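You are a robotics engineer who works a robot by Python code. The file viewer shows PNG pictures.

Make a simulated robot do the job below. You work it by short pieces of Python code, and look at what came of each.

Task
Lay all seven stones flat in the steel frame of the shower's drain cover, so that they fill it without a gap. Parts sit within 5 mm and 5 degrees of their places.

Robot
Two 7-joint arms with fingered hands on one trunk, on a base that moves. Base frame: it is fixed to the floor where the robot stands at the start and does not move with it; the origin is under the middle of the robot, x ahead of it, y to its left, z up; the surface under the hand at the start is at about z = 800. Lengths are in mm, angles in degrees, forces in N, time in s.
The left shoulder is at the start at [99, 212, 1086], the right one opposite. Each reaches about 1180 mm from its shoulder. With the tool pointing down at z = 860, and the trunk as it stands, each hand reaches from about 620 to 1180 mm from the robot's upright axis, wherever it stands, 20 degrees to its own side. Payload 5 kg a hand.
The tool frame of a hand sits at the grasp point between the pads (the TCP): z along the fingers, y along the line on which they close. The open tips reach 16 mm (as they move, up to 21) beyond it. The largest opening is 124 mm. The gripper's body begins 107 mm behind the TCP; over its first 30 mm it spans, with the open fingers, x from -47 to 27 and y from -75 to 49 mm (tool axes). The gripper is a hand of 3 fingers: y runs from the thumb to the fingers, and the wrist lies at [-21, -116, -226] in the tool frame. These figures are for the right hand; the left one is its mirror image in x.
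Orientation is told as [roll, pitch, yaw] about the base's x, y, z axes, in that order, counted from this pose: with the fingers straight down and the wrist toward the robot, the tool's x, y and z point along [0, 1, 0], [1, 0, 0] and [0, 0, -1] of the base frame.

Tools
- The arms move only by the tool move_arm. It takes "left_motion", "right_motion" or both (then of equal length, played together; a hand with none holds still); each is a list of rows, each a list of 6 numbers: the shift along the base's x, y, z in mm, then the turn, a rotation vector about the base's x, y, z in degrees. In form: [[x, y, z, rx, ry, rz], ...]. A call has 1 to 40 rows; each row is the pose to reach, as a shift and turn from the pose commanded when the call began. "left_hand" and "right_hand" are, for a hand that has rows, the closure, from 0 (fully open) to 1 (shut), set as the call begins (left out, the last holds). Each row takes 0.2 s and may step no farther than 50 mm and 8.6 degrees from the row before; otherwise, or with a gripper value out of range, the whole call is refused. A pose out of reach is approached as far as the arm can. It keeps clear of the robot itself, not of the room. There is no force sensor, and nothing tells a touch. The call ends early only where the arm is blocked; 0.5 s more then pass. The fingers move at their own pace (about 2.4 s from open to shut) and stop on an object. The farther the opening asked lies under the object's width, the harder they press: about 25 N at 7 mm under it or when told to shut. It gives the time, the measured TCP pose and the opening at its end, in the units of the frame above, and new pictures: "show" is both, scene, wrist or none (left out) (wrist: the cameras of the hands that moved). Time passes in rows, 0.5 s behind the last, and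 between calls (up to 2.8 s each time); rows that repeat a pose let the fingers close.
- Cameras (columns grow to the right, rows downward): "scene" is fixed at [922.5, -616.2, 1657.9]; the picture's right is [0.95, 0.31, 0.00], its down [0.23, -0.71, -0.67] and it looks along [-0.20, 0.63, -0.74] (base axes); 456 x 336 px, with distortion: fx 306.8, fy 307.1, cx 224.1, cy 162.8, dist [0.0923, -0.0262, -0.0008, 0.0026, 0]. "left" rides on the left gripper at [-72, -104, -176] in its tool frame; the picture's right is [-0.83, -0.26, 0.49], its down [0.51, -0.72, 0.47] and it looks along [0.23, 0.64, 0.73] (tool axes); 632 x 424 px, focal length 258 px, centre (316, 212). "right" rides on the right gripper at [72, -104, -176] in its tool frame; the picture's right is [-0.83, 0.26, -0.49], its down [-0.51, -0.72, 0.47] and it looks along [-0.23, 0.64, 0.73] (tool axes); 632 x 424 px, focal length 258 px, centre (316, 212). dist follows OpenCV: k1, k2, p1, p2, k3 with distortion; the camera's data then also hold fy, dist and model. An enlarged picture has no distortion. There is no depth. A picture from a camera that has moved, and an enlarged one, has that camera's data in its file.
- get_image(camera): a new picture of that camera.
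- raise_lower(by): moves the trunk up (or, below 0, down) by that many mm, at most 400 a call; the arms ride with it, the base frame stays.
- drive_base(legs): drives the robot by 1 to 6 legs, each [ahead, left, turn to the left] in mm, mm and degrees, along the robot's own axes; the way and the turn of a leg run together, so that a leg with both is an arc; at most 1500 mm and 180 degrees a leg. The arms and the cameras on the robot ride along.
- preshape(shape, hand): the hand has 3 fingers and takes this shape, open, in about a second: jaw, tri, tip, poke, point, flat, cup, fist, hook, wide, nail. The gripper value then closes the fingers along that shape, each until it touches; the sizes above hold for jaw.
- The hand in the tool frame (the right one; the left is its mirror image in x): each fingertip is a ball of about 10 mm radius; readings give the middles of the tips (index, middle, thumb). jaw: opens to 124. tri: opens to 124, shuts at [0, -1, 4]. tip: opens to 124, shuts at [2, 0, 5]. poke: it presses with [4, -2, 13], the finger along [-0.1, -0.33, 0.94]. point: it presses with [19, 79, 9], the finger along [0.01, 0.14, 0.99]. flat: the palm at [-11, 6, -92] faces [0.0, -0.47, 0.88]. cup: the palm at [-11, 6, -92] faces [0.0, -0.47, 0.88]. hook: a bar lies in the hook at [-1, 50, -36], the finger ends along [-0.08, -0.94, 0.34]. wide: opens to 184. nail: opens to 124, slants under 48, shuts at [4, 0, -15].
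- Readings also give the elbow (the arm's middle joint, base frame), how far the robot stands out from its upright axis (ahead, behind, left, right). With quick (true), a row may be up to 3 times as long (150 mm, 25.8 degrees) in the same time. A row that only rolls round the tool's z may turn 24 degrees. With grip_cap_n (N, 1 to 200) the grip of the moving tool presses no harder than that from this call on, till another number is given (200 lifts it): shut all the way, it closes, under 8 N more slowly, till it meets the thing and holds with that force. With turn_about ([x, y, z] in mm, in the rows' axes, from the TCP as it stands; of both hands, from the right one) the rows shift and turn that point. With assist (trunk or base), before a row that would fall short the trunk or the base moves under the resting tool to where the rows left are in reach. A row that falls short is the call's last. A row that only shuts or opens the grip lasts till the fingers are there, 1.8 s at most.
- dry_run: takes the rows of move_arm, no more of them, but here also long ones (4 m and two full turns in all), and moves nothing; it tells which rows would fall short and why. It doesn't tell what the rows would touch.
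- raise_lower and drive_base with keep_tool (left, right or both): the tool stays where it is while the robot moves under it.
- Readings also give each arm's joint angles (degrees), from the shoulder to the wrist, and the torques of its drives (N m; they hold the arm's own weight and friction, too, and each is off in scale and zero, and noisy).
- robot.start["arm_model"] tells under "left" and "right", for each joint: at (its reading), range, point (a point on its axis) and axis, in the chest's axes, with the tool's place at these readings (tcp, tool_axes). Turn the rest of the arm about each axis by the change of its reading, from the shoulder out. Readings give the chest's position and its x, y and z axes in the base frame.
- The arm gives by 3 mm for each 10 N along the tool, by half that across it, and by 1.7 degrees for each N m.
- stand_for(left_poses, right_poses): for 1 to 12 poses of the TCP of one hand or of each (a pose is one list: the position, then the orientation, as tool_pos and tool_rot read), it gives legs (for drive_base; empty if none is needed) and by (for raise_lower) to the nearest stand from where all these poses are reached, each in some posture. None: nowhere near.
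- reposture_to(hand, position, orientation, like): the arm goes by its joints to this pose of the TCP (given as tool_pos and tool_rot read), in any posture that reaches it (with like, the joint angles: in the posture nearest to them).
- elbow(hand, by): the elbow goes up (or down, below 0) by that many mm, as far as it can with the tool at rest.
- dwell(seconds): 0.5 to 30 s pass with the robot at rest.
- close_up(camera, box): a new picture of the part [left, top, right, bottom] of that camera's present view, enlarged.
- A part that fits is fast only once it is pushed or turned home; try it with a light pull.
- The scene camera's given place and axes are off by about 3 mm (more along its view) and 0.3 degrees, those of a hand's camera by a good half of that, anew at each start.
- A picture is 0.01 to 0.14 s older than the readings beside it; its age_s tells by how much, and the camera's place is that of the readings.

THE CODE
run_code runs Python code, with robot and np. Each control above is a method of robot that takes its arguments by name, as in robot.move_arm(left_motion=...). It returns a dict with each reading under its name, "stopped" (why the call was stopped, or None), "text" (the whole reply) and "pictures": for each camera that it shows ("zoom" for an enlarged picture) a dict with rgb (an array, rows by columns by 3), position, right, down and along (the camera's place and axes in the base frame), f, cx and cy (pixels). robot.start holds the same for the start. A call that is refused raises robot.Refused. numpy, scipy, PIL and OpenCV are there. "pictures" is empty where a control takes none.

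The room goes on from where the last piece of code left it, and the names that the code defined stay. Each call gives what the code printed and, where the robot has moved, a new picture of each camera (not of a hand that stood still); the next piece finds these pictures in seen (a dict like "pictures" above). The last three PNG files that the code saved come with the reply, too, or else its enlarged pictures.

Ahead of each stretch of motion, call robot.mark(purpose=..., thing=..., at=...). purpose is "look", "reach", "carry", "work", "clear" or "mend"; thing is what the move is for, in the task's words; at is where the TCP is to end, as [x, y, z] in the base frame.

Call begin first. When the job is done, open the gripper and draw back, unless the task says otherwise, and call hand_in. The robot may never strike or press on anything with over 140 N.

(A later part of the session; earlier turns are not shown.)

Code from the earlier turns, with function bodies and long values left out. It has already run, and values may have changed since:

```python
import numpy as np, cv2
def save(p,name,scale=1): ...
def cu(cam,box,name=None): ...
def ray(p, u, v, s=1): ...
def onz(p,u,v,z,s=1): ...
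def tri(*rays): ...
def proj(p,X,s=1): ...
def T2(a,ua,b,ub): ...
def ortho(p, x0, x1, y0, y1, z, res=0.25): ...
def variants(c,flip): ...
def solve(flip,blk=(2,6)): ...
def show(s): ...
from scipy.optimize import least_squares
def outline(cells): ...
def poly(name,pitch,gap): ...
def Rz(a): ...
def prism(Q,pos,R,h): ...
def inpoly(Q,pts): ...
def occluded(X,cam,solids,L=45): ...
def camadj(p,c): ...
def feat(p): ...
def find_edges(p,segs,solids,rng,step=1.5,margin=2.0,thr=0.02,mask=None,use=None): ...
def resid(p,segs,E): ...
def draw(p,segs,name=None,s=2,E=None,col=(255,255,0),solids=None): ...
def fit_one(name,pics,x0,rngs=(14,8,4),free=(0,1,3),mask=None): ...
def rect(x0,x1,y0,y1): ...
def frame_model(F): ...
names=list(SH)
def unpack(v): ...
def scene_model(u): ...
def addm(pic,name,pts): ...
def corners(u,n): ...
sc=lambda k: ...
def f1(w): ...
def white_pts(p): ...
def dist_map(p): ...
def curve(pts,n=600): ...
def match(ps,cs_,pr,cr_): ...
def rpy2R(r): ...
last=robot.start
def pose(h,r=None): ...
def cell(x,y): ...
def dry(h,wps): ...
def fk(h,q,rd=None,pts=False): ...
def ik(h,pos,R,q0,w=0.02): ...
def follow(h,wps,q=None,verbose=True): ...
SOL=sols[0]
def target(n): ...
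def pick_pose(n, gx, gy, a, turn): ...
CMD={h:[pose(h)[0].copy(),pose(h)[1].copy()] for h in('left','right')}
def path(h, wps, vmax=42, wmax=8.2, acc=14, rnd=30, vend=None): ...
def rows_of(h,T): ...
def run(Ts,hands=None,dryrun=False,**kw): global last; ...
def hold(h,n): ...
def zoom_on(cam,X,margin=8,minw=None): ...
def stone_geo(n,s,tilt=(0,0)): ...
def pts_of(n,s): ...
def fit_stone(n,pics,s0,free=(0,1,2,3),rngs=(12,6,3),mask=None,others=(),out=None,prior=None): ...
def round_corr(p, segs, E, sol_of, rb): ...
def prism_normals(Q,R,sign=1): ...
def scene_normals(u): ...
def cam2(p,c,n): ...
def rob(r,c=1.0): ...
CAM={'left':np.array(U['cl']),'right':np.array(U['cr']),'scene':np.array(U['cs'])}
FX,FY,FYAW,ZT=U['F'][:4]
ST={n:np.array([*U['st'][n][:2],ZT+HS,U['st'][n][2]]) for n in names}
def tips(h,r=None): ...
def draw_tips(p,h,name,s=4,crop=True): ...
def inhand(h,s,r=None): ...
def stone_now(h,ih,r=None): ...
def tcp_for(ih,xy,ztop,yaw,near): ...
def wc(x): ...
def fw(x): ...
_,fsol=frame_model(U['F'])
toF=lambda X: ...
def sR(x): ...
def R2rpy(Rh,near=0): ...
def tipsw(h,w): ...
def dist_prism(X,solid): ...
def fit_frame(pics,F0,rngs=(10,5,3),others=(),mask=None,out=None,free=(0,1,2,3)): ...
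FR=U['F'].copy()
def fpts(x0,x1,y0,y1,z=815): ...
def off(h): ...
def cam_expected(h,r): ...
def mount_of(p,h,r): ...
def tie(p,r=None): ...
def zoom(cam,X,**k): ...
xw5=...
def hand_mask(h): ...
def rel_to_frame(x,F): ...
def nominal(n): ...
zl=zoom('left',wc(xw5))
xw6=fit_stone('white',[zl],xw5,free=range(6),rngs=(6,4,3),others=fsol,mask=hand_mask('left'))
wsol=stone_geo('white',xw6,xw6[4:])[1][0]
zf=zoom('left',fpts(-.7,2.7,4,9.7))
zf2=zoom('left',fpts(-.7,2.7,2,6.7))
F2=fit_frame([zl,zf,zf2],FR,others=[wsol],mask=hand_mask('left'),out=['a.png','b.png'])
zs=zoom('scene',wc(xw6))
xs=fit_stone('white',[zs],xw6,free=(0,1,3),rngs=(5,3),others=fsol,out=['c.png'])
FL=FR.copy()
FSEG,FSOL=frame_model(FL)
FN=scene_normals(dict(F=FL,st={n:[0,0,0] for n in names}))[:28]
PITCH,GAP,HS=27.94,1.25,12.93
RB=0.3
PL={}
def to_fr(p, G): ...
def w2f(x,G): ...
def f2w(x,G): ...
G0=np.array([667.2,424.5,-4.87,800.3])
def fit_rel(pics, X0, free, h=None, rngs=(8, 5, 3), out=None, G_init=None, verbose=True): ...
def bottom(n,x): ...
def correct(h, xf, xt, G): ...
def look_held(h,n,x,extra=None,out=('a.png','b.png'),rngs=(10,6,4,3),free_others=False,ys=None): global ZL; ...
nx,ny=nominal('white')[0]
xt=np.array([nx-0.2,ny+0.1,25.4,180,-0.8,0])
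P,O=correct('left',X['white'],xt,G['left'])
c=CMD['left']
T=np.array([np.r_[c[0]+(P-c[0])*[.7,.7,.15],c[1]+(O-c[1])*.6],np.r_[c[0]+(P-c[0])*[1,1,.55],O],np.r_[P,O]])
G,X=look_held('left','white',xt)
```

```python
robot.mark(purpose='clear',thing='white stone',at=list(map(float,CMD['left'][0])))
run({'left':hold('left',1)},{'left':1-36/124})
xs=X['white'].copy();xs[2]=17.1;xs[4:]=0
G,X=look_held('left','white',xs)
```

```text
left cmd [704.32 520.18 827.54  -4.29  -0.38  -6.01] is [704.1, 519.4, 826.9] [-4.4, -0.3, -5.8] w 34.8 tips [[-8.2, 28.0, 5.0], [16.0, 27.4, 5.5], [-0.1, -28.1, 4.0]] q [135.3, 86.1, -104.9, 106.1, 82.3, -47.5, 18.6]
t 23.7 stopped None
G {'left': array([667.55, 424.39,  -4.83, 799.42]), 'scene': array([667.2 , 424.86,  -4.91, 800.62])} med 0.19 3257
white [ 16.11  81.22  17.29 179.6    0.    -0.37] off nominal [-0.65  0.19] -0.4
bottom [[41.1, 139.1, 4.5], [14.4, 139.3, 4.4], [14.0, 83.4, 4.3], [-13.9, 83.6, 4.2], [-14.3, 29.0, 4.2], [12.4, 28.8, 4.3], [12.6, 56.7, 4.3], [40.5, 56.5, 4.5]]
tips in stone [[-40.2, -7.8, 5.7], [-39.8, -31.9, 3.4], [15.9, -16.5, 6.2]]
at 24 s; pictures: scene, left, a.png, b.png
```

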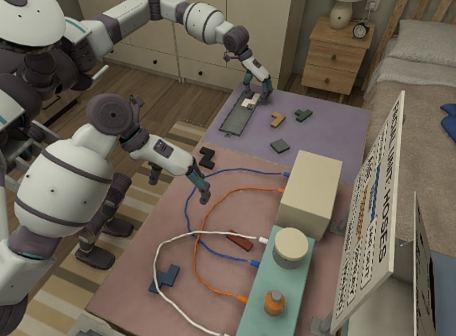

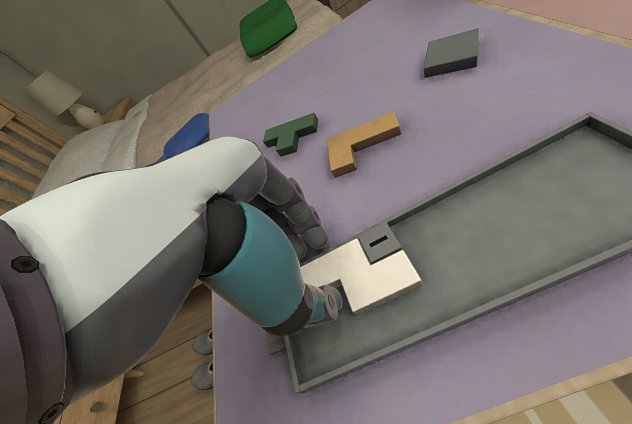

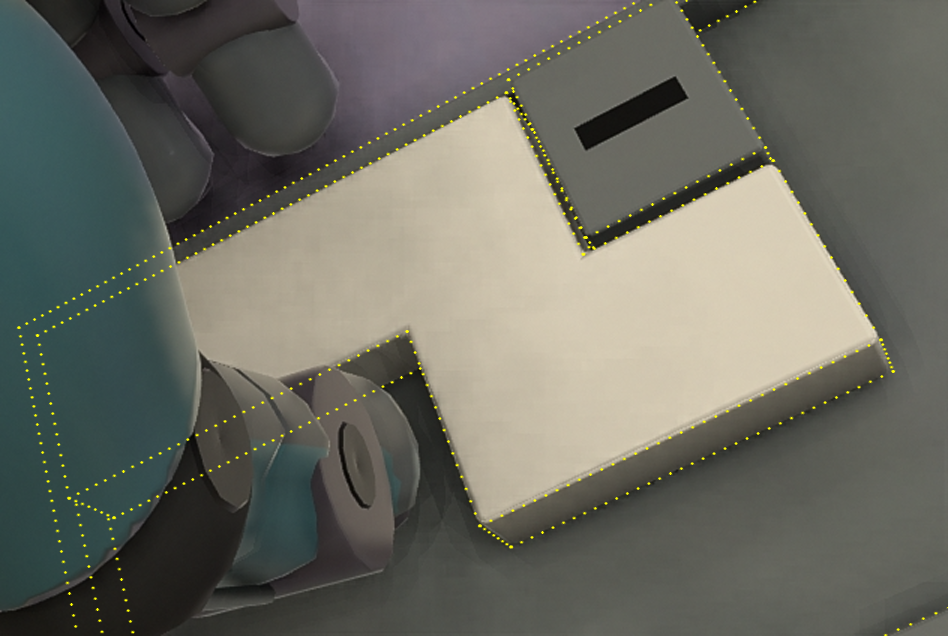

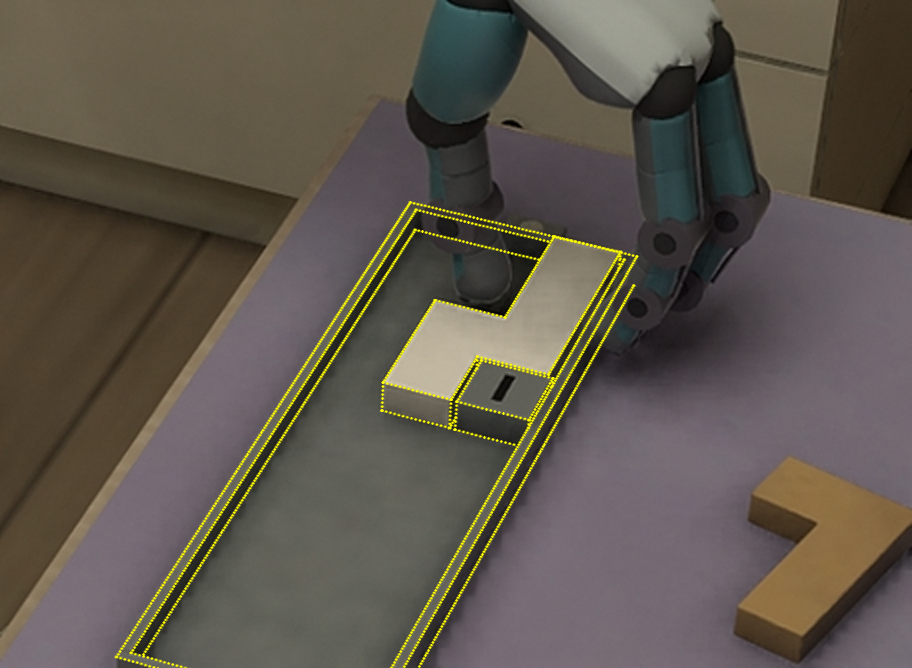

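```python
PL['white']=X['white'].copy()
c=CMD['left'];ex=Rz(FYAW)[:,0]
T=np.array([np.r_[c[0]+ex*a+[0,0,z],c[1]] for a,z in [(2.5,-3),(5.2,-3.5),(7.2,-3.5)]])
robot.mark(purpose='work',thing='white stone',at=list(map(float,T[-1][:3])))
run({'left':T})
c=CMD['left']
T=np.array([np.r_[c[0]+ex*a+[0,0,z],c[1]] for a,z in [(-3,6),(-2,20)]])
FX,FY,FYAW,ZT=G0
def cell(x,y): return (Rz(FYAW)@np.array([(x-1)*PITCH,(y-4.5)*PITCH,0]))[:2]+[FX,FY]
po,yo=pick_pose('orange',0.2,6.0-1.0/28,-90,-166);print(po,yo)
T=path('left',[(c[0]-ex*3+[0,0,38],c[1]),([*po,860],yo),([*po,845],yo)],acc=12,vend=10,rnd=25)
if run({'left':T},dryrun=True):
    robot.mark(purpose='reach',thing='orange stone',at=[*map(float,po),845])
    run({'left':T},{'left':1-97/124})
    zl=zoom('left',pts_of('orange',ST['orange']))
    xo=fit_stone('orange',[zl],ST['orange'],mask=hand_mask('left'),out=['a.png'])
    xo=fit_stone('orange',[zl],ST['orange'],free=(0,1,3),mask=hand_mask('left'))
    zs=zoom('scene',fpts(-.7,2.7,3.5,9.7),margin=2)
    G,X=fit_rel([zs],PL,{'white':(0,1,3)},out=['b.png'])
```

```text
left cmd [711.5  519.57 824.04  -4.29  -0.38  -6.01] is [710.0, 520.7, 824.5] [-4.4, -0.3, -5.8] w 35.1 tips [[-8.2, 28.0, 5.0], [16.0, 27.4, 5.5], [0.3, -29.6, 4.3]] q [134.8, 85.2, -104.8, 105.0, 82.5, -47.0, 18.4]
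t 24.8 stopped None
[826.37 413.36] 70.97533445316489
14 rows: every row is in reach
left cmd [826.37 413.36 845.     0.     0.    70.98] is [825.2, 413.5, 845.6] [-0.1, 0.1, 70.8] w 98.9 tips [[-7.7, 58.1, 5.5], [16.1, 58.5, 5.3], [0.1, -60.3, 4.4]] q [136.8, 52.4, -107.5, 94.8, 61.7, -95.1, 113.1]
t 27.9 stopped None
orange fit [827.55 420.7  813.11 -18.99   0.     0.  ] moved [ 0.55  1.22 -0.19  0.04  0.    0.  ] med res 0.17 n 365 inl 335
orange fit [827.57 420.59 813.3  -18.97   0.     0.  ] moved [0.57 1.11 0.   0.05 0.   0.  ] med res 0.2 n 364 inl 338
G {'scene': array([667.14, 424.65,  -4.92, 800.62])} med 0.15 1779
white [ 16.7   81.45  17.29 178.97   0.    -0.37] off nominal [-0.06  0.42] -1.03
at 28 s; pictures: scene, left, a.png, b.png
```

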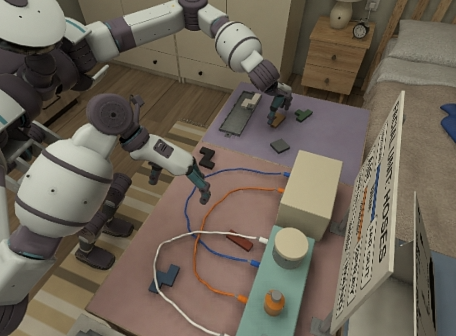

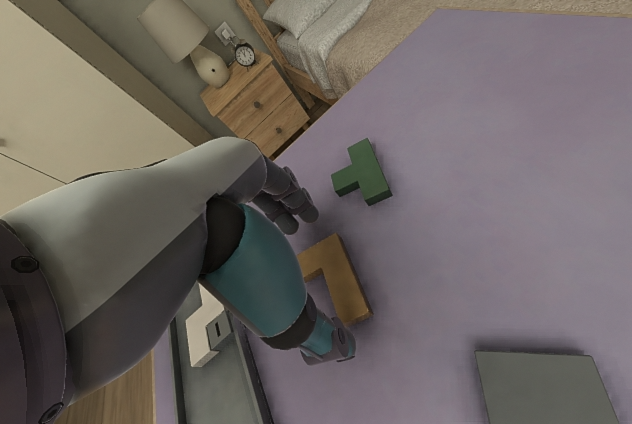

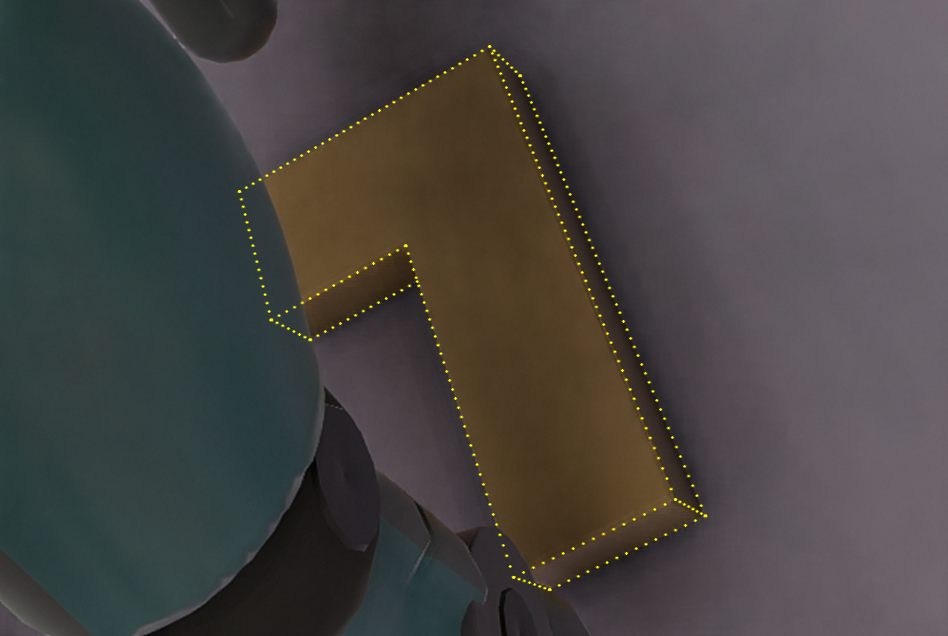

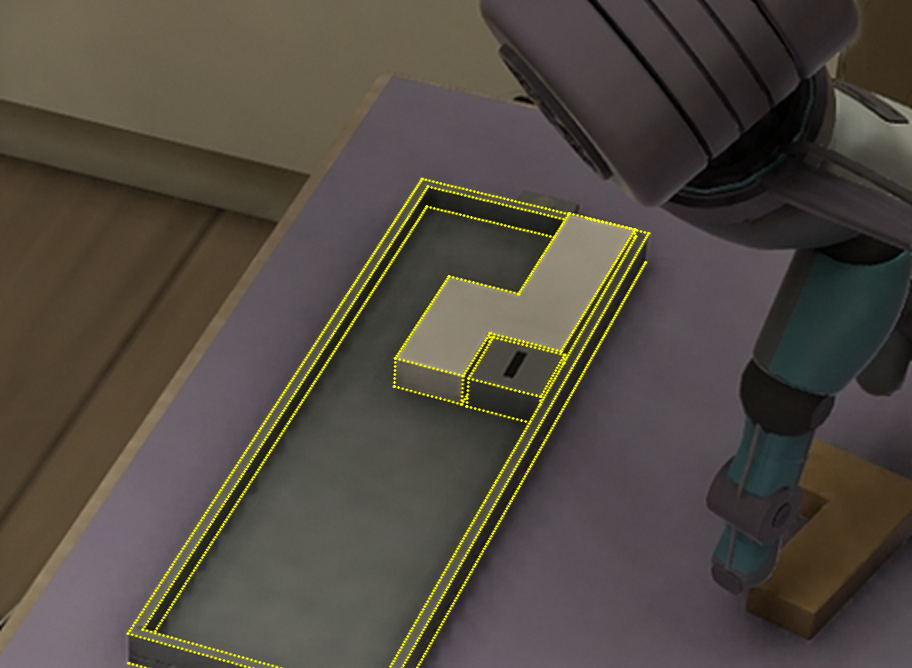

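```python
PL['white']=X['white'].copy();PL['white'][4:]=0
ST['orange']=xo[:4].copy()
po,yo=pick_pose('orange',0.2,6.0-1.0/28,-90,-166)
o=off('left')
T=path('left',[([po[0]-o[0]*.7,po[1]-o[1]*.7,815.3],yo)],acc=10,vend=5)
robot.mark(purpose='reach',thing='orange stone',at=[*map(float,po),816])
run({'left':T});print(tips('left'),last['left_joint torques'])
run({'left':hold('left',2)},{'left':1.0},grip_cap_n=6);print(tips('left'),last['left_joint torques'])
def look_pick(h,n,x0):
    global ZL
    x0=np.r_[x0,0,0][:6];Xw=np.array([g[0] for g in stone_geo(n,x0,x0[4:])[0]])
    ZL=[zoom(h,Xw)]
    x=fit_stone(n,ZL,x0,free=(0,1,2,3),rngs=(16,8,5,3),mask=hand_mask(h),out=['a.png'])
    print('tips in stone',((tips(h)-x[:3])@sR(x)).round(1).tolist())
    zs=zoom('scene',np.r_[Xw,tips(h)]);draw_tips(zs,h,'b.png',s=3)
    return x
xo=look_pick('left','orange',ST['orange']);print(poly('orange',PITCH,GAP))
```

```text
left cmd [827.76 414.38 815.3    0.     0.    71.03] is [827.6, 412.5, 815.4] [-0.1, 0.0, 70.8] w 98.2 tips [[-7.7, 58.1, 5.5], [16.1, 58.5, 5.3], [0.1, -60.3, 4.4]] q [134.4, 51.8, -108.5, 94.0, 60.4, -92.9, 114.5]
t 29.1 stopped None
[[853.99 464.83 809.91]
 [831.64 473.04 810.07]
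 [807.68 355.58 811.  ]] [36.25, -3.35, 17.65, -1.45, -1.25, -0.26, 0.11]
left cmd [827.76 414.38 815.3    0.     0.    71.03] is [827.6, 412.6, 815.2] [-0.1, -0.2, 70.8] w 80.0 tips [[-8.2, 49.0, 4.7], [15.1, 49.2, 4.7], [-0.3, -51.5, 4.2]] q [134.4, 51.9, -108.5, 94.1, 60.3, -92.9, 114.5]
t 30.8 stopped None
[[851.47 456.19 810.69]
 [829.53 464.04 810.65]
 [810.96 363.88 810.82]] [36.75, -3.11, 17.14, -0.68, -1.15, -0.27, 0.09]
orange fit [828.32 419.65 812.18 -18.89   0.     0.  ] moved [ 0.75 -0.94 -1.12  0.08  0.    0.  ] med res 0.23 n 287 inl 260
tips in stone [[10.1, 42.1, -1.5], [-13.2, 42.4, -1.5], [1.6, -58.4, -1.4]]
[[-34.3    7.61]
 [ -6.36   7.61]
 [ -6.36 -48.27]
 [ 20.33 -48.27]
 [ 20.33  34.3 ]
 [-34.3   34.3 ]]
at 31 s; pictures: scene, left, a.png, b.png
```

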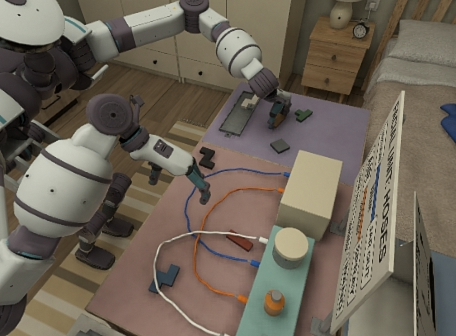

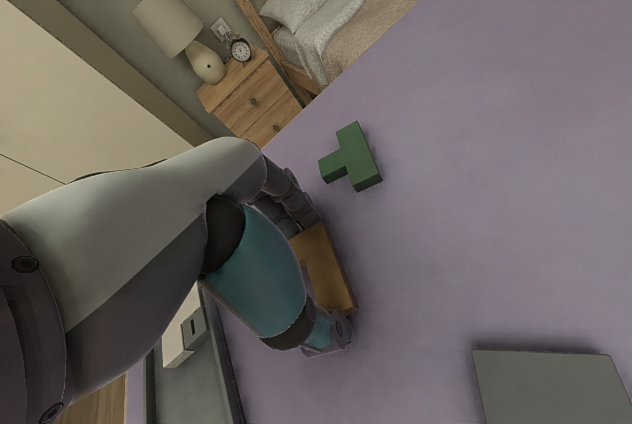

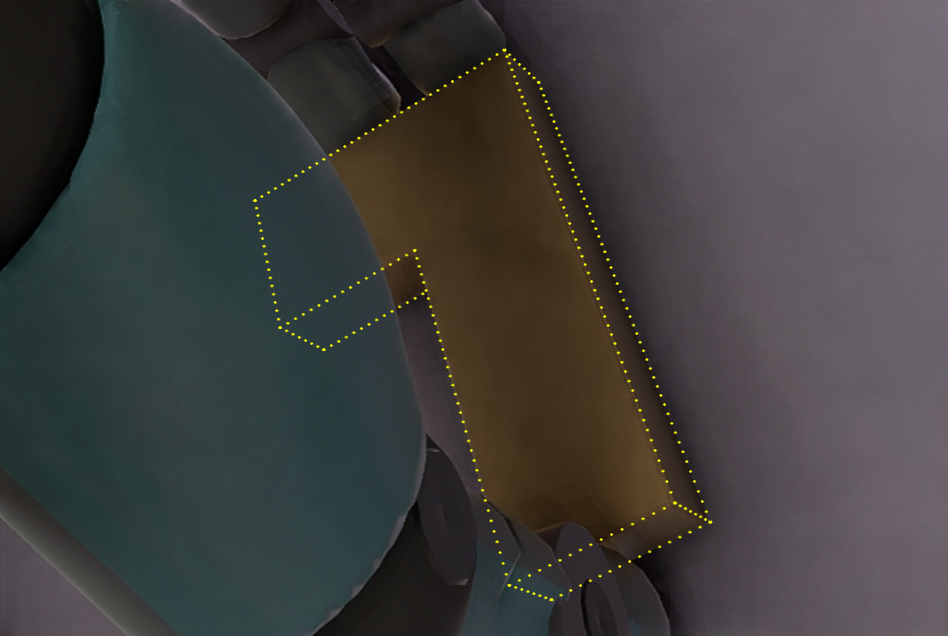

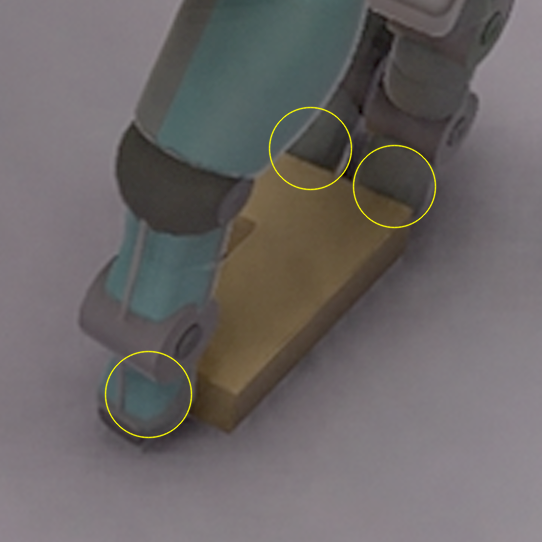

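```python
def nom6(n,z,dx=0,dy=0):
    c,r=nominal(n);return np.array([c[0]+dx,c[1]+dy,z,r,0,0.])
xo[2]=812.7
IH=inhand('left',xo)
w=f2w(nom6('orange',34.0,-0.4,-0.5),G0);P,O=tcp_for(IH,w[:2],w[2],w[3],-95);print(P,O)
c=CMD['left']
T=path('left',[([*c[0][:2],852],c[1]),([P[0],P[1],856],O),(P,O)],acc=9,vend=7,rnd=25)
if run({'left':T},dryrun=True):
    robot.mark(purpose='carry',thing='orange stone',at=list(map(float,P)))
    run({'left':T})
    G,X=look_held('left','orange',w2f(stone_now('left',IH),G0),rngs=(14,8,5,3),free_others=True)
```

```text
[647.83 467.63 836.8 ] [ -0.1   -0.2  -95.18]
26 rows: every row is in reach
left cmd [647.83 467.63 836.8   -0.1   -0.2  -95.18] is [648.7, 467.4, 836.8] [-0.1, -0.2, -95.4] w 79.2 tips [[-8.2, 49.0, 4.7], [15.1, 49.2, 4.7], [-0.3, -51.5, 4.2]] q [134.1, 75.9, -103.6, 92.0, 129.1, -79.2, -85.2]
t 36.5 stopped None
G {'left': array([667.19, 424.7 ,  -4.79, 800.39]), 'scene': array([667.14, 424.68,  -4.92, 800.62])} med 0.16 3349
orange [-20.71  34.62  33.77 179.96   0.54   0.05] off nominal [ 0.25 -0.31] -0.04
white [ 16.66  81.37  17.29 178.92   0.     0.  ] off nominal [-0.11  0.34] -1.08
bottom [[13.6, 27.1, 20.7], [-14.4, 27.1, 20.8], [-14.3, 83.0, 21.3], [-41.0, 83.0, 21.3], [-41.1, 0.5, 20.5], [13.6, 0.4, 20.5]]
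tips in stone [[10.0, 42.6, -1.5], [-13.3, 43.0, -1.5], [1.1, -57.9, -2.3]]
at 36 s; pictures: scene, left, a.png, b.png
```

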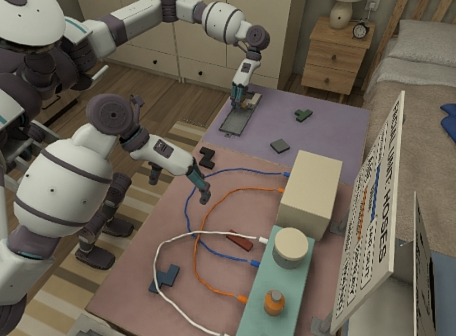

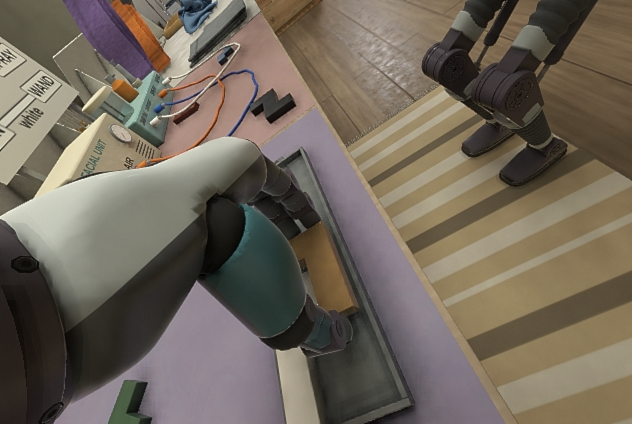

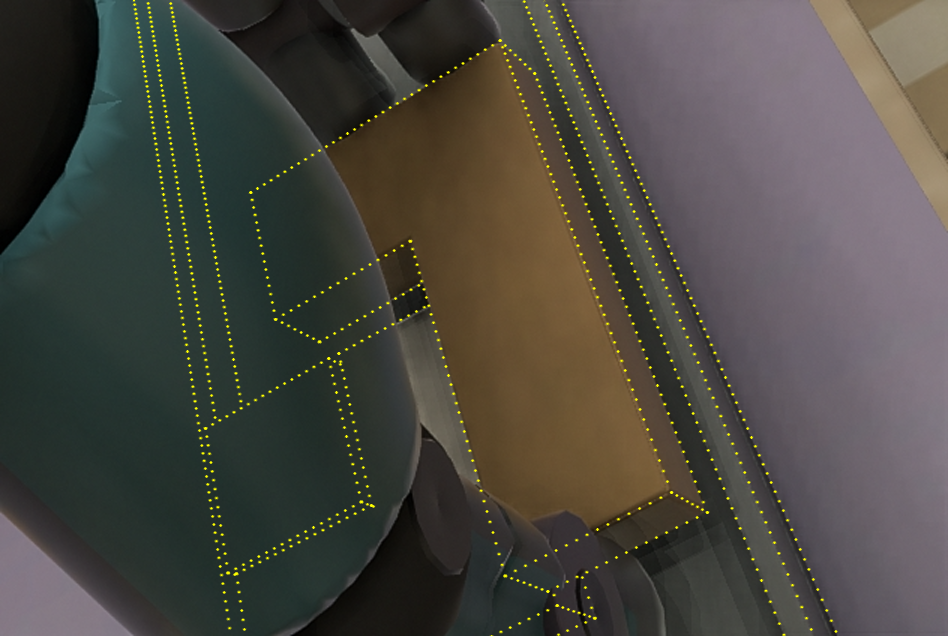

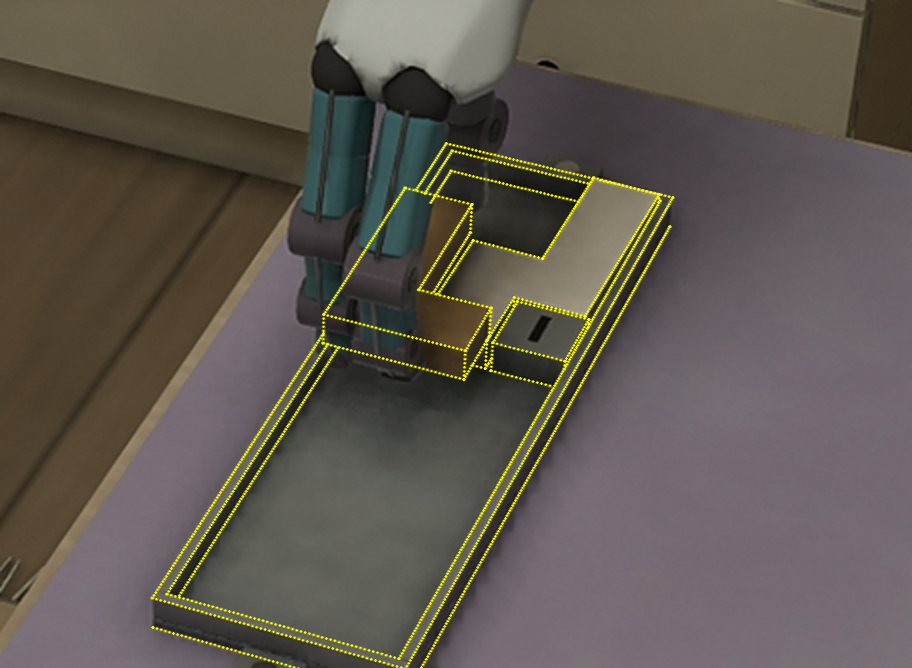

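```python
PL['white']=X['white'].copy()
def lower(h,xf,xt,G,fr=((.8,.12),(1,.35),(1,.68),(1,1))):
    P,O=correct(h,xf,xt,G);c=CMD[h]
    return np.array([np.r_[c[0]+(P-c[0])*[a,a,b],c[1]+(O-c[1])*a] for a,b in fr])
xt=nom6('orange',24.0,-0.5,-0.2)
T=lower('left',X['orange'],xt,G['left'])
robot.mark(purpose='carry',thing='orange stone',at=list(map(float,T[-1][:3]-[0,0,7])))
run({'left':T})
G,X=look_held('left','orange',xt,rngs=(8,5,3))
```

```text
left cmd [647.09 467.82 826.96  -0.05  -0.74 -95.14] is [647.0, 467.0, 827.0] [-0.1, -0.7, -94.9] w 79.3 tips [[-8.2, 49.0, 4.7], [15.1, 49.2, 4.7], [-0.3, -51.5, 4.2]] q [133.0, 76.2, -103.6, 92.2, 129.3, -78.0, -85.5]
t 37.7 stopped None
G {'left': array([666.58, 424.99,  -4.82, 800.35]), 'scene': array([667.16, 424.67,  -4.93, 800.62])} med 0.19 3138
orange [-21.59  33.76  23.98 180.22  -0.09   0.61] off nominal [-0.63 -1.16] 0.22
bottom [[12.6, 26.3, 10.7], [-15.3, 26.2, 11.0], [-15.6, 82.0, 10.9], [-42.2, 81.9, 11.2], [-41.9, -0.6, 11.3], [12.7, -0.4, 10.7]]
tips in stone [[9.9, 42.6, -1.6], [-13.4, 42.9, -1.4], [1.4, -57.9, -2.1]]
at 38 s; pictures: scene, left, a.png, b.png
```

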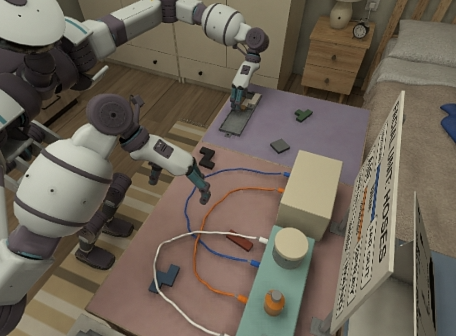

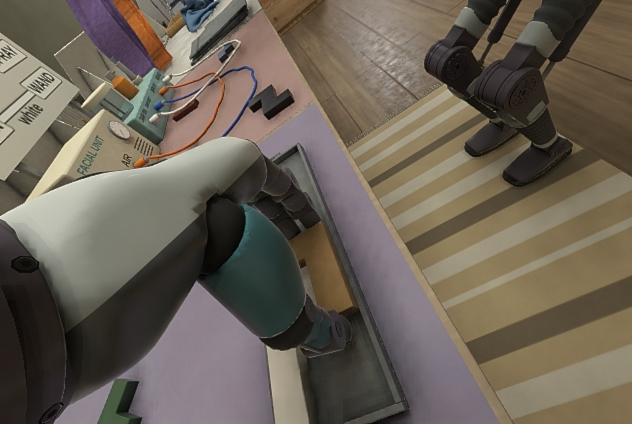

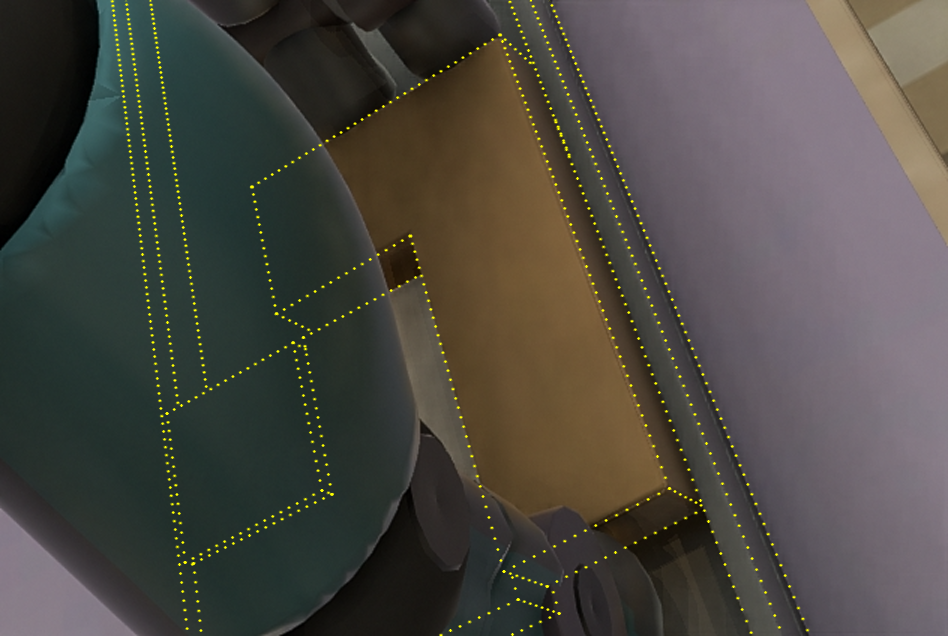

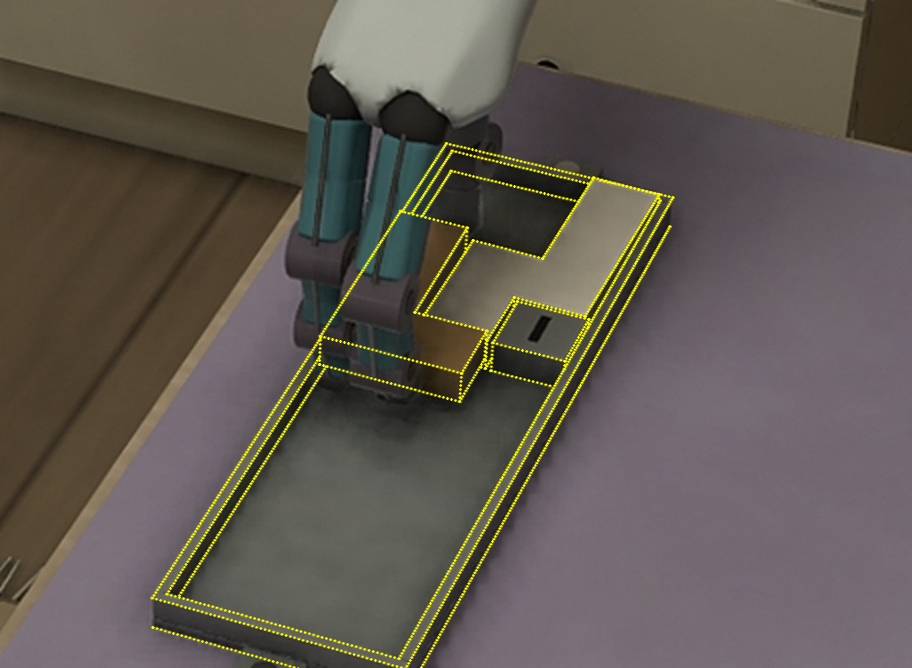

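```python
xt=nom6('orange',16.9,-0.45,0.0)
T=lower('left',X['orange'],xt,G['left'],fr=((1,.45),(1,.8),(1,1)))
robot.mark(purpose='carry',thing='orange stone',at=list(map(float,T[-1][:3])))
run({'left':T});print(last['left_joint torques'])
G,X=look_held('left','orange',xt,rngs=(8,5,3))
if abs(X['orange'][2]-17.2)<1.2:
    robot.mark(purpose='clear',thing='orange stone',at=list(map(float,CMD['left'][0])))
    run({'left':hold('left',1)},{'left':1-93/124})
```

```text
left cmd [647.37 468.97 819.88   0.57  -0.65 -95.37] is [647.5, 468.7, 820.5] [0.5, -0.4, -95.4] w 79.3 tips [[-8.2, 49.0, 4.7], [15.1, 49.2, 4.7], [-0.3, -51.5, 4.2]] q [132.3, 76.2, -103.5, 92.2, 129.0, -77.5, -86.5]
t 38.7 stopped None
[26.1, -3.44, 19.31, -0.72, 1.46, -0.09, 0.06]
G {'left': array([667.03, 425.35,  -4.84, 800.67]), 'scene': array([667.15, 424.69,  -4.93, 800.62])} med 0.2 3243
orange [-21.65  35.06  17.2  179.73   0.15  -0.68] off nominal [-0.69  0.13] -0.27
bottom [[12.8, 27.3, 4.7], [-15.2, 27.5, 4.3], [-14.9, 83.3, 4.5], [-41.6, 83.5, 4.2], [-42.0, 0.9, 3.9], [12.6, 0.6, 4.6]]
tips in stone [[9.9, 42.5, -1.6], [-13.4, 42.8, -1.6], [1.5, -58.0, -2.1]]
left cmd [647.37 468.97 819.88   0.57  -0.65 -95.37] is [647.5, 468.6, 820.9] [0.5, -0.4, -95.4] w 92.5 tips [[-8.1, 55.8, 6.0], [14.8, 55.9, 5.5], [0.0, -57.0, 4.1]] q [132.4, 76.2, -103.5, 92.2, 129.0, -77.6, -86.5]
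t 39.8 stopped None
at 40 s; pictures: scene, left, a.png, b.png
```

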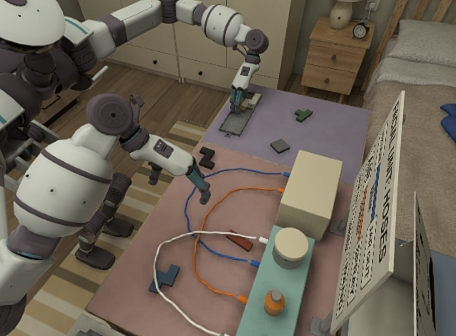

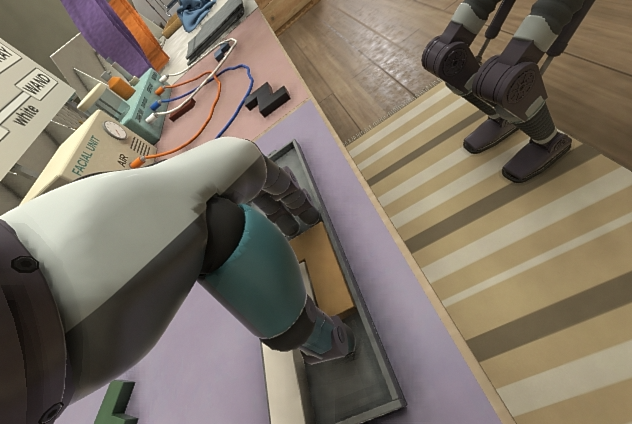

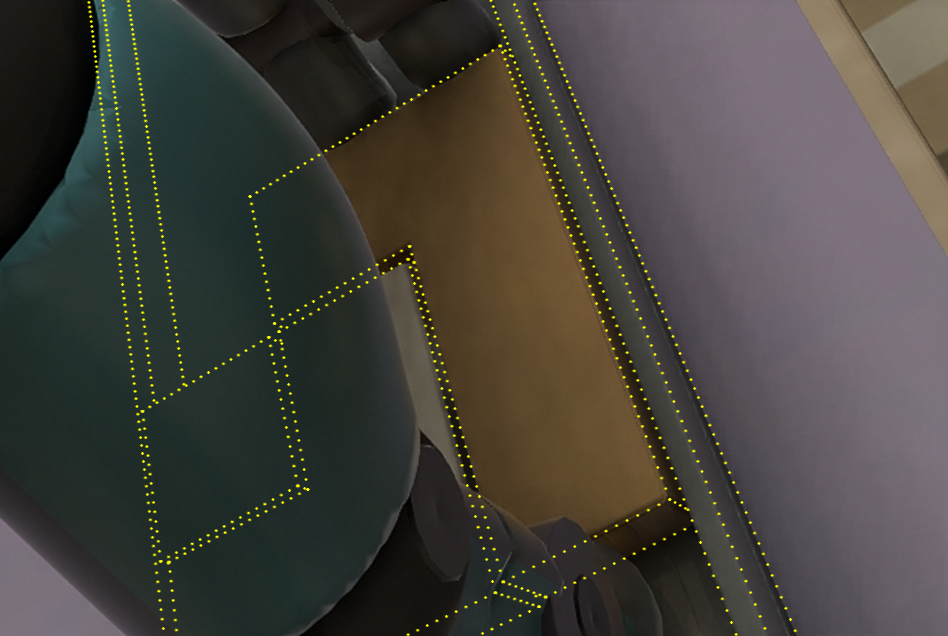

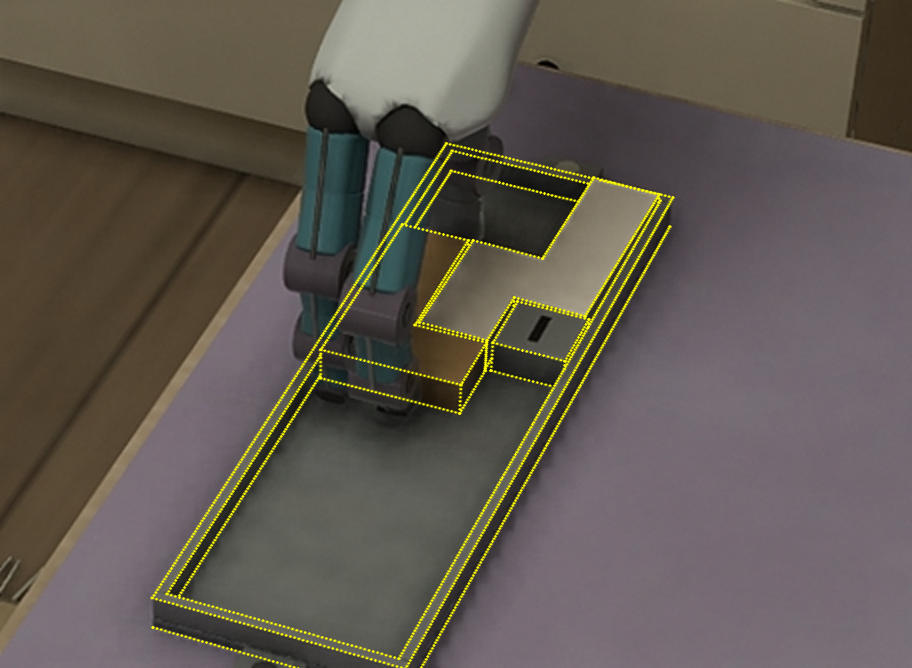

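```python
PL['orange']=X['orange'].copy();PL['orange'][4:]=0
pq,yq=pick_pose('grey',0.5+1/28,8.5-3/28,0,36);print(pq,yq)
c=CMD['left']
T=path('left',[(c[0]+[0,0,48],c[1]),([*pq,868],yq),([*pq,848],yq)],acc=12,vend=10,rnd=25)
def check_placed(free,y0=-.7,y1=9.7,out='b.png',extra=[]):
    global PL
    ys=np.linspace(y0,y1,3) if y1-y0>7 else [y0,y1]
    zs=[zoom('scene',fpts(-.7,2.7,a,b),margin=2) for a,b in zip(ys[:-1],ys[1:])]
    G,X=fit_rel(zs+list(extra),PL,{k:(0,1,3) for k in free},out=[out,'c.png' if len(zs)>1 else None]);PL=X
    return G
if run({'left':T},dryrun=True):
    robot.mark(purpose='reach',thing='grey stone',at=[*map(float,pq),848])
    run({'left':T})
    zl=zoom('left',pts_of('grey',ST['grey']))
    xq=fit_stone('grey',[zl],ST['grey'],mask=hand_mask('left'),out=['a.png'])
    xq=fit_stone('grey',[zl],ST['grey'],free=(0,1,3),mask=hand_mask('left'))
    check_placed(['white','orange'],3.5,9.7)
```

```text
[866.66 262.75] -41.53678410436736
12 rows: every row is in reach
left cmd [866.66 262.75 848.     0.     0.   -41.54] is [866.5, 263.1, 848.8] [-0.1, -0.2, -41.6] w 92.6 tips [[-8.1, 55.8, 6.0], [14.8, 55.9, 5.5], [0.0, -57.0, 4.1]] q [139.1, 52.0, -112.0, 88.1, 106.0, -42.3, -11.6]
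t 42.7 stopped None
grey fit [868.12 266.32 812.37 -41.54   0.     0.  ] moved [ 0.22  0.66 -0.93 -0.    0.    0.  ] med res 0.14 n 266 inl 244
grey fit [867.67 266.43 813.3  -41.41   0.     0.  ] moved [-0.23  0.77  0.    0.13  0.    0.  ] med res 0.33 n 266 inl 235
G {'scene': array([667.15, 424.63,  -4.93, 800.62])} med 0.14 1820
white [ 16.67  81.45  17.29 179.04   0.     0.  ] off nominal [-0.09  0.42] -0.96
orange [-21.85  35.37  17.2  179.61   0.     0.  ] off nominal [-0.9   0.45] -0.39
at 43 s; pictures: scene, left, a.png, b.png
```

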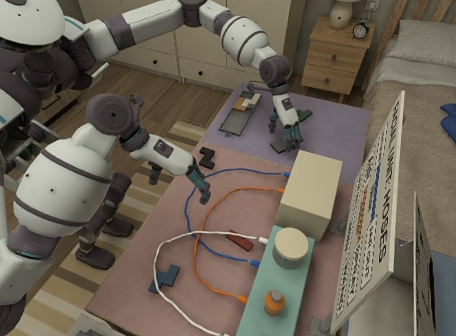

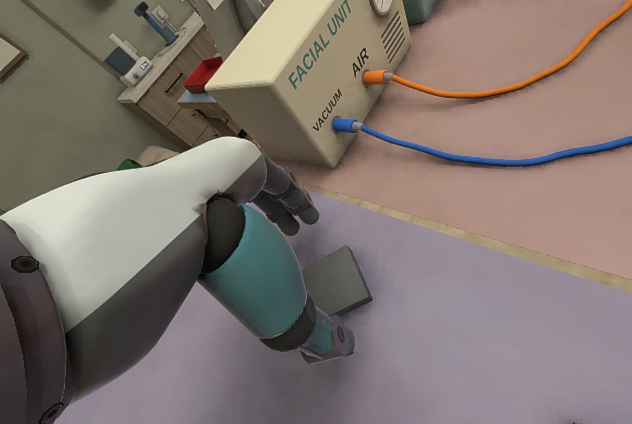

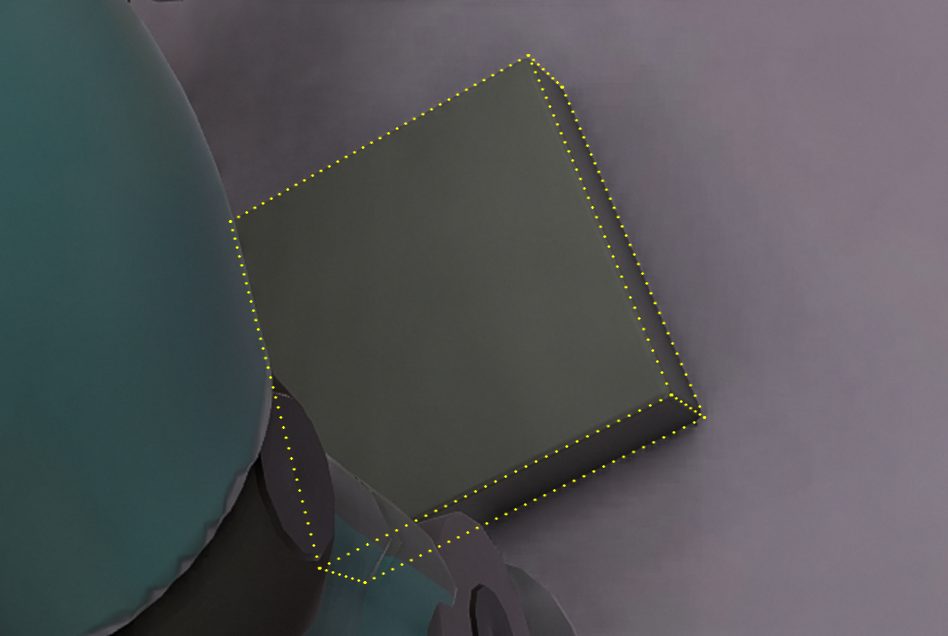

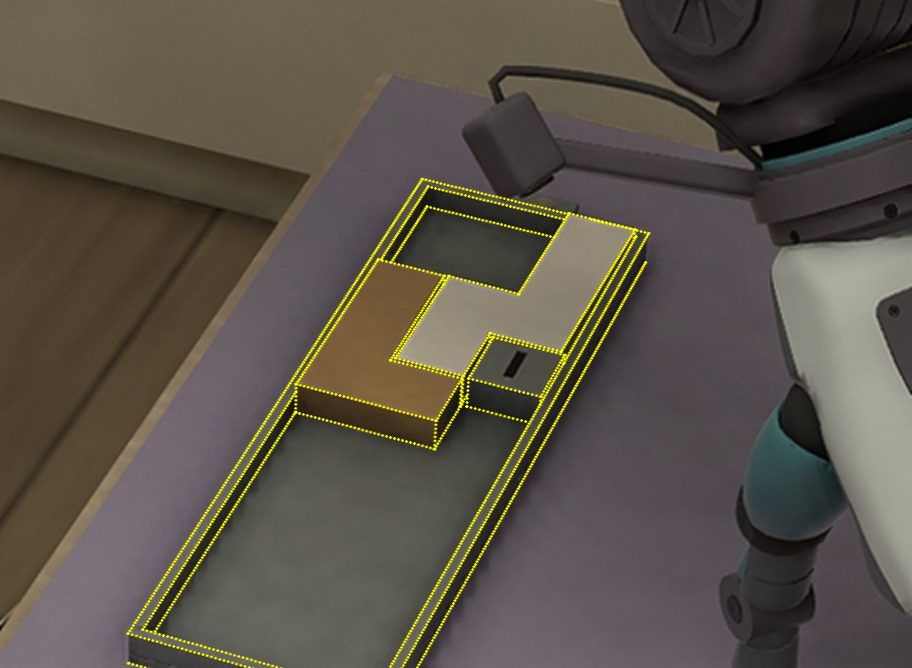

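```python
ST['grey']=xq[:4].copy()
pq,yq=pick_pose('grey',0.5+1/28,8.5-3/28,0,36)
T=path('left',[([*pq,815.7],yq)],acc=10,vend=5)
robot.mark(purpose='reach',thing='grey stone',at=[*map(float,pq),816])
run({'left':T},{'left':1-68/124});print(tips('left'),last['left_joint torques'])
run({'left':hold('left',2)},{'left':1.0},grip_cap_n=6);print(tips('left'),last['left_joint torques'])
xq=look_pick('left','grey',ST['grey'])
```

```text
left cmd [866.44 263.53 815.7    0.     0.   -41.41] is [866.4, 263.1, 815.6] [-0.1, -0.2, -41.6] w 67.0 tips [[-7.7, 43.4, 5.3], [15.3, 43.6, 4.7], [0.2, -42.5, 3.9]] q [138.0, 51.7, -113.7, 88.0, 105.8, -39.5, -12.1]
t 43.9 stopped None
[[893.75 228.51 810.46]
 [909.17 245.58 811.03]
 [834.76 291.45 811.55]] [37.25, -2.58, 18.43, -2.68, 0.29, 1.13, 0.05]
left cmd [866.44 263.53 815.7    0.     0.   -41.41] is [866.2, 263.5, 815.5] [-0.1, -0.2, -41.6] w 51.4 tips [[-9.2, 34.0, 5.1], [15.5, 35.0, 5.1], [0.2, -37.6, 3.5]] q [137.9, 51.7, -113.7, 88.0, 105.8, -39.5, -12.1]
t 45.2 stopped None
[[885.52 234.03 810.53]
 [902.67 251.84 810.5 ]
 [838.22 288.6  811.87]] [37.63, -3.75, 19.7, -2.01, 0.44, 1.12, -0.13]
grey fit [868.   266.71 812.34 -41.74   0.     0.  ] moved [ 0.33  0.28 -0.96 -0.33  0.    0.  ] med res 0.21 n 191 inl 177
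tips in stone [[34.8, -12.7, -1.8], [35.8, 12.0, -1.8], [-36.8, -3.5, -0.5]]
at 45 s; pictures: scene, left, a.png, b.png
```

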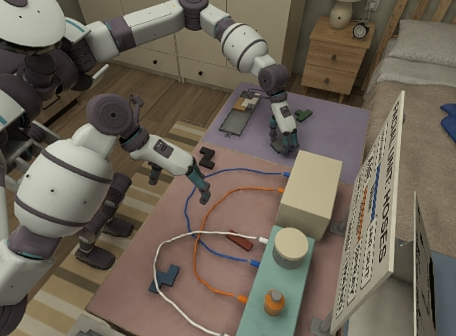

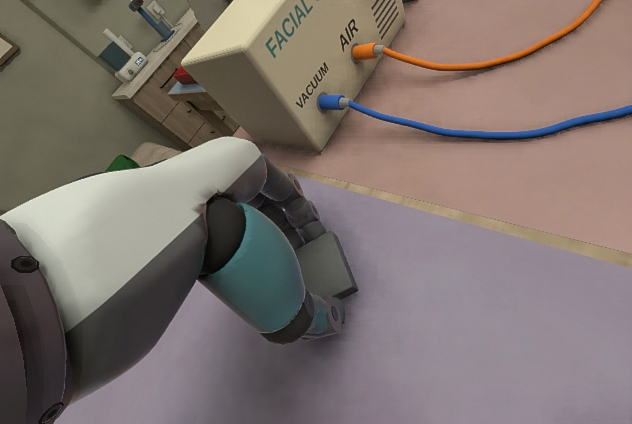

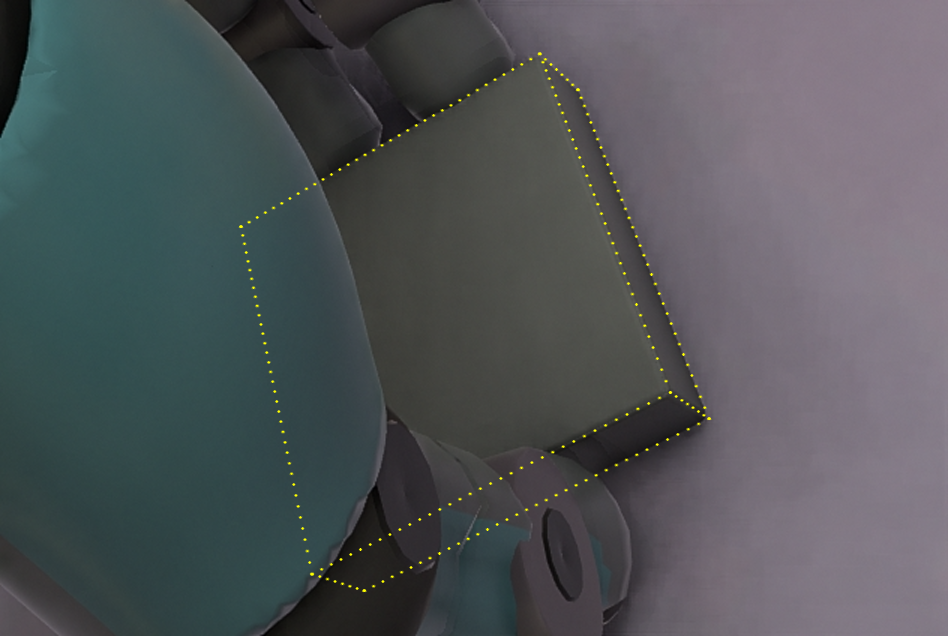

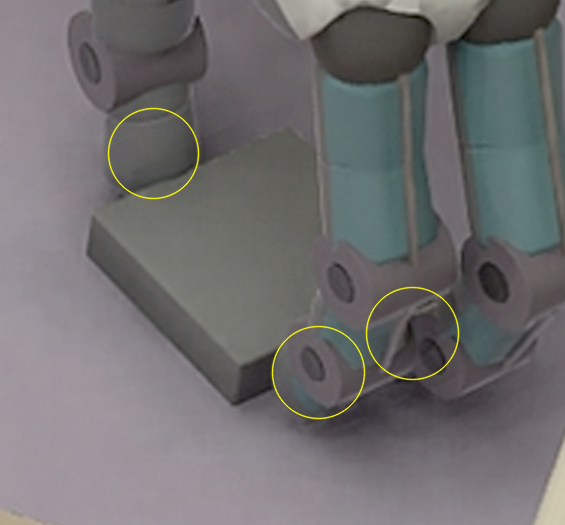

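```python
xq[2]=812.7
IH=inhand('left',xq)
def tcp6(ih,w,near):
    Rh=sR(w)@ih[1].T;return w[:3]-Rh@ih[0],R2rpy(Rh,near)
xt=nom6('grey',35.0,0,0.3);xt[5]=-3
P,O=tcp6(IH,f2w(xt,G0),-5);print(P,O)
c=CMD['left']
T=path('left',[([*c[0][:2],852],c[1]),([P[0],P[1],858],O),(P,O)],acc=9,vend=7,rnd=25)
if run({'left':T},dryrun=True):
    robot.mark(purpose='carry',thing='grey stone',at=list(map(float,P)))
    run({'left':T})
    G,X=look_held('left','grey',w2f(stone_now('left',IH),G0),rngs=(14,8,5,3),free_others=True)
    for k in PL: print(k,bottom(k,X[k])[:,:2].round(1).tolist())
```

```text
[663.13 533.71 838.14] [-0.11 -3.2  -4.73]
14 rows: every row is in reach
left cmd [663.13 533.71 838.14  -0.11  -3.2   -4.73] is [661.7, 533.9, 838.3] [0.1, -3.1, -4.7] w 50.7 tips [[-9.2, 34.0, 5.1], [16.6, 34.5, 5.0], [0.2, -37.5, 3.2]] q [148.6, 92.8, -115.8, 113.8, 73.7, -49.5, 21.9]
t 48.3 stopped None
G {'left': array([666.34, 425.28,  -4.82, 800.35]), 'scene': array([667.35, 424.46,  -4.96, 800.62])} med 0.21 3161
grey [-15.15 111.14  35.66  -0.06  -1.21  -2.62] off nominal [-1.18 -0.62] -0.06
white [ 16.63  81.21  17.29 178.96   0.     0.  ] off nominal [-0.13  0.19] -1.04
orange [-21.9   35.44  17.2  179.73   0.     0.  ] off nominal [-0.95  0.51] -0.27
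bottom [[-41.9, 83.6, 22.1], [12.7, 83.5, 24.6], [12.8, 138.2, 23.4], [-41.8, 138.2, 20.9]]
tips in stone [[35.6, -12.3, -2.9], [36.0, 13.5, -2.2], [-36.0, -3.2, -1.4]]
white [[42.2, 138.8], [15.5, 139.3], [14.5, 83.4], [-13.4, 83.9], [-14.4, 29.3], [12.3, 28.8], [12.8, 56.8], [40.7, 56.3]]
orange [[12.4, 27.7], [-15.6, 27.8], [-15.3, 83.7], [-42.0, 83.8], [-42.4, 1.2], [12.2, 1.0]]
at 48 s; pictures: scene, left, a.png, b.png
```

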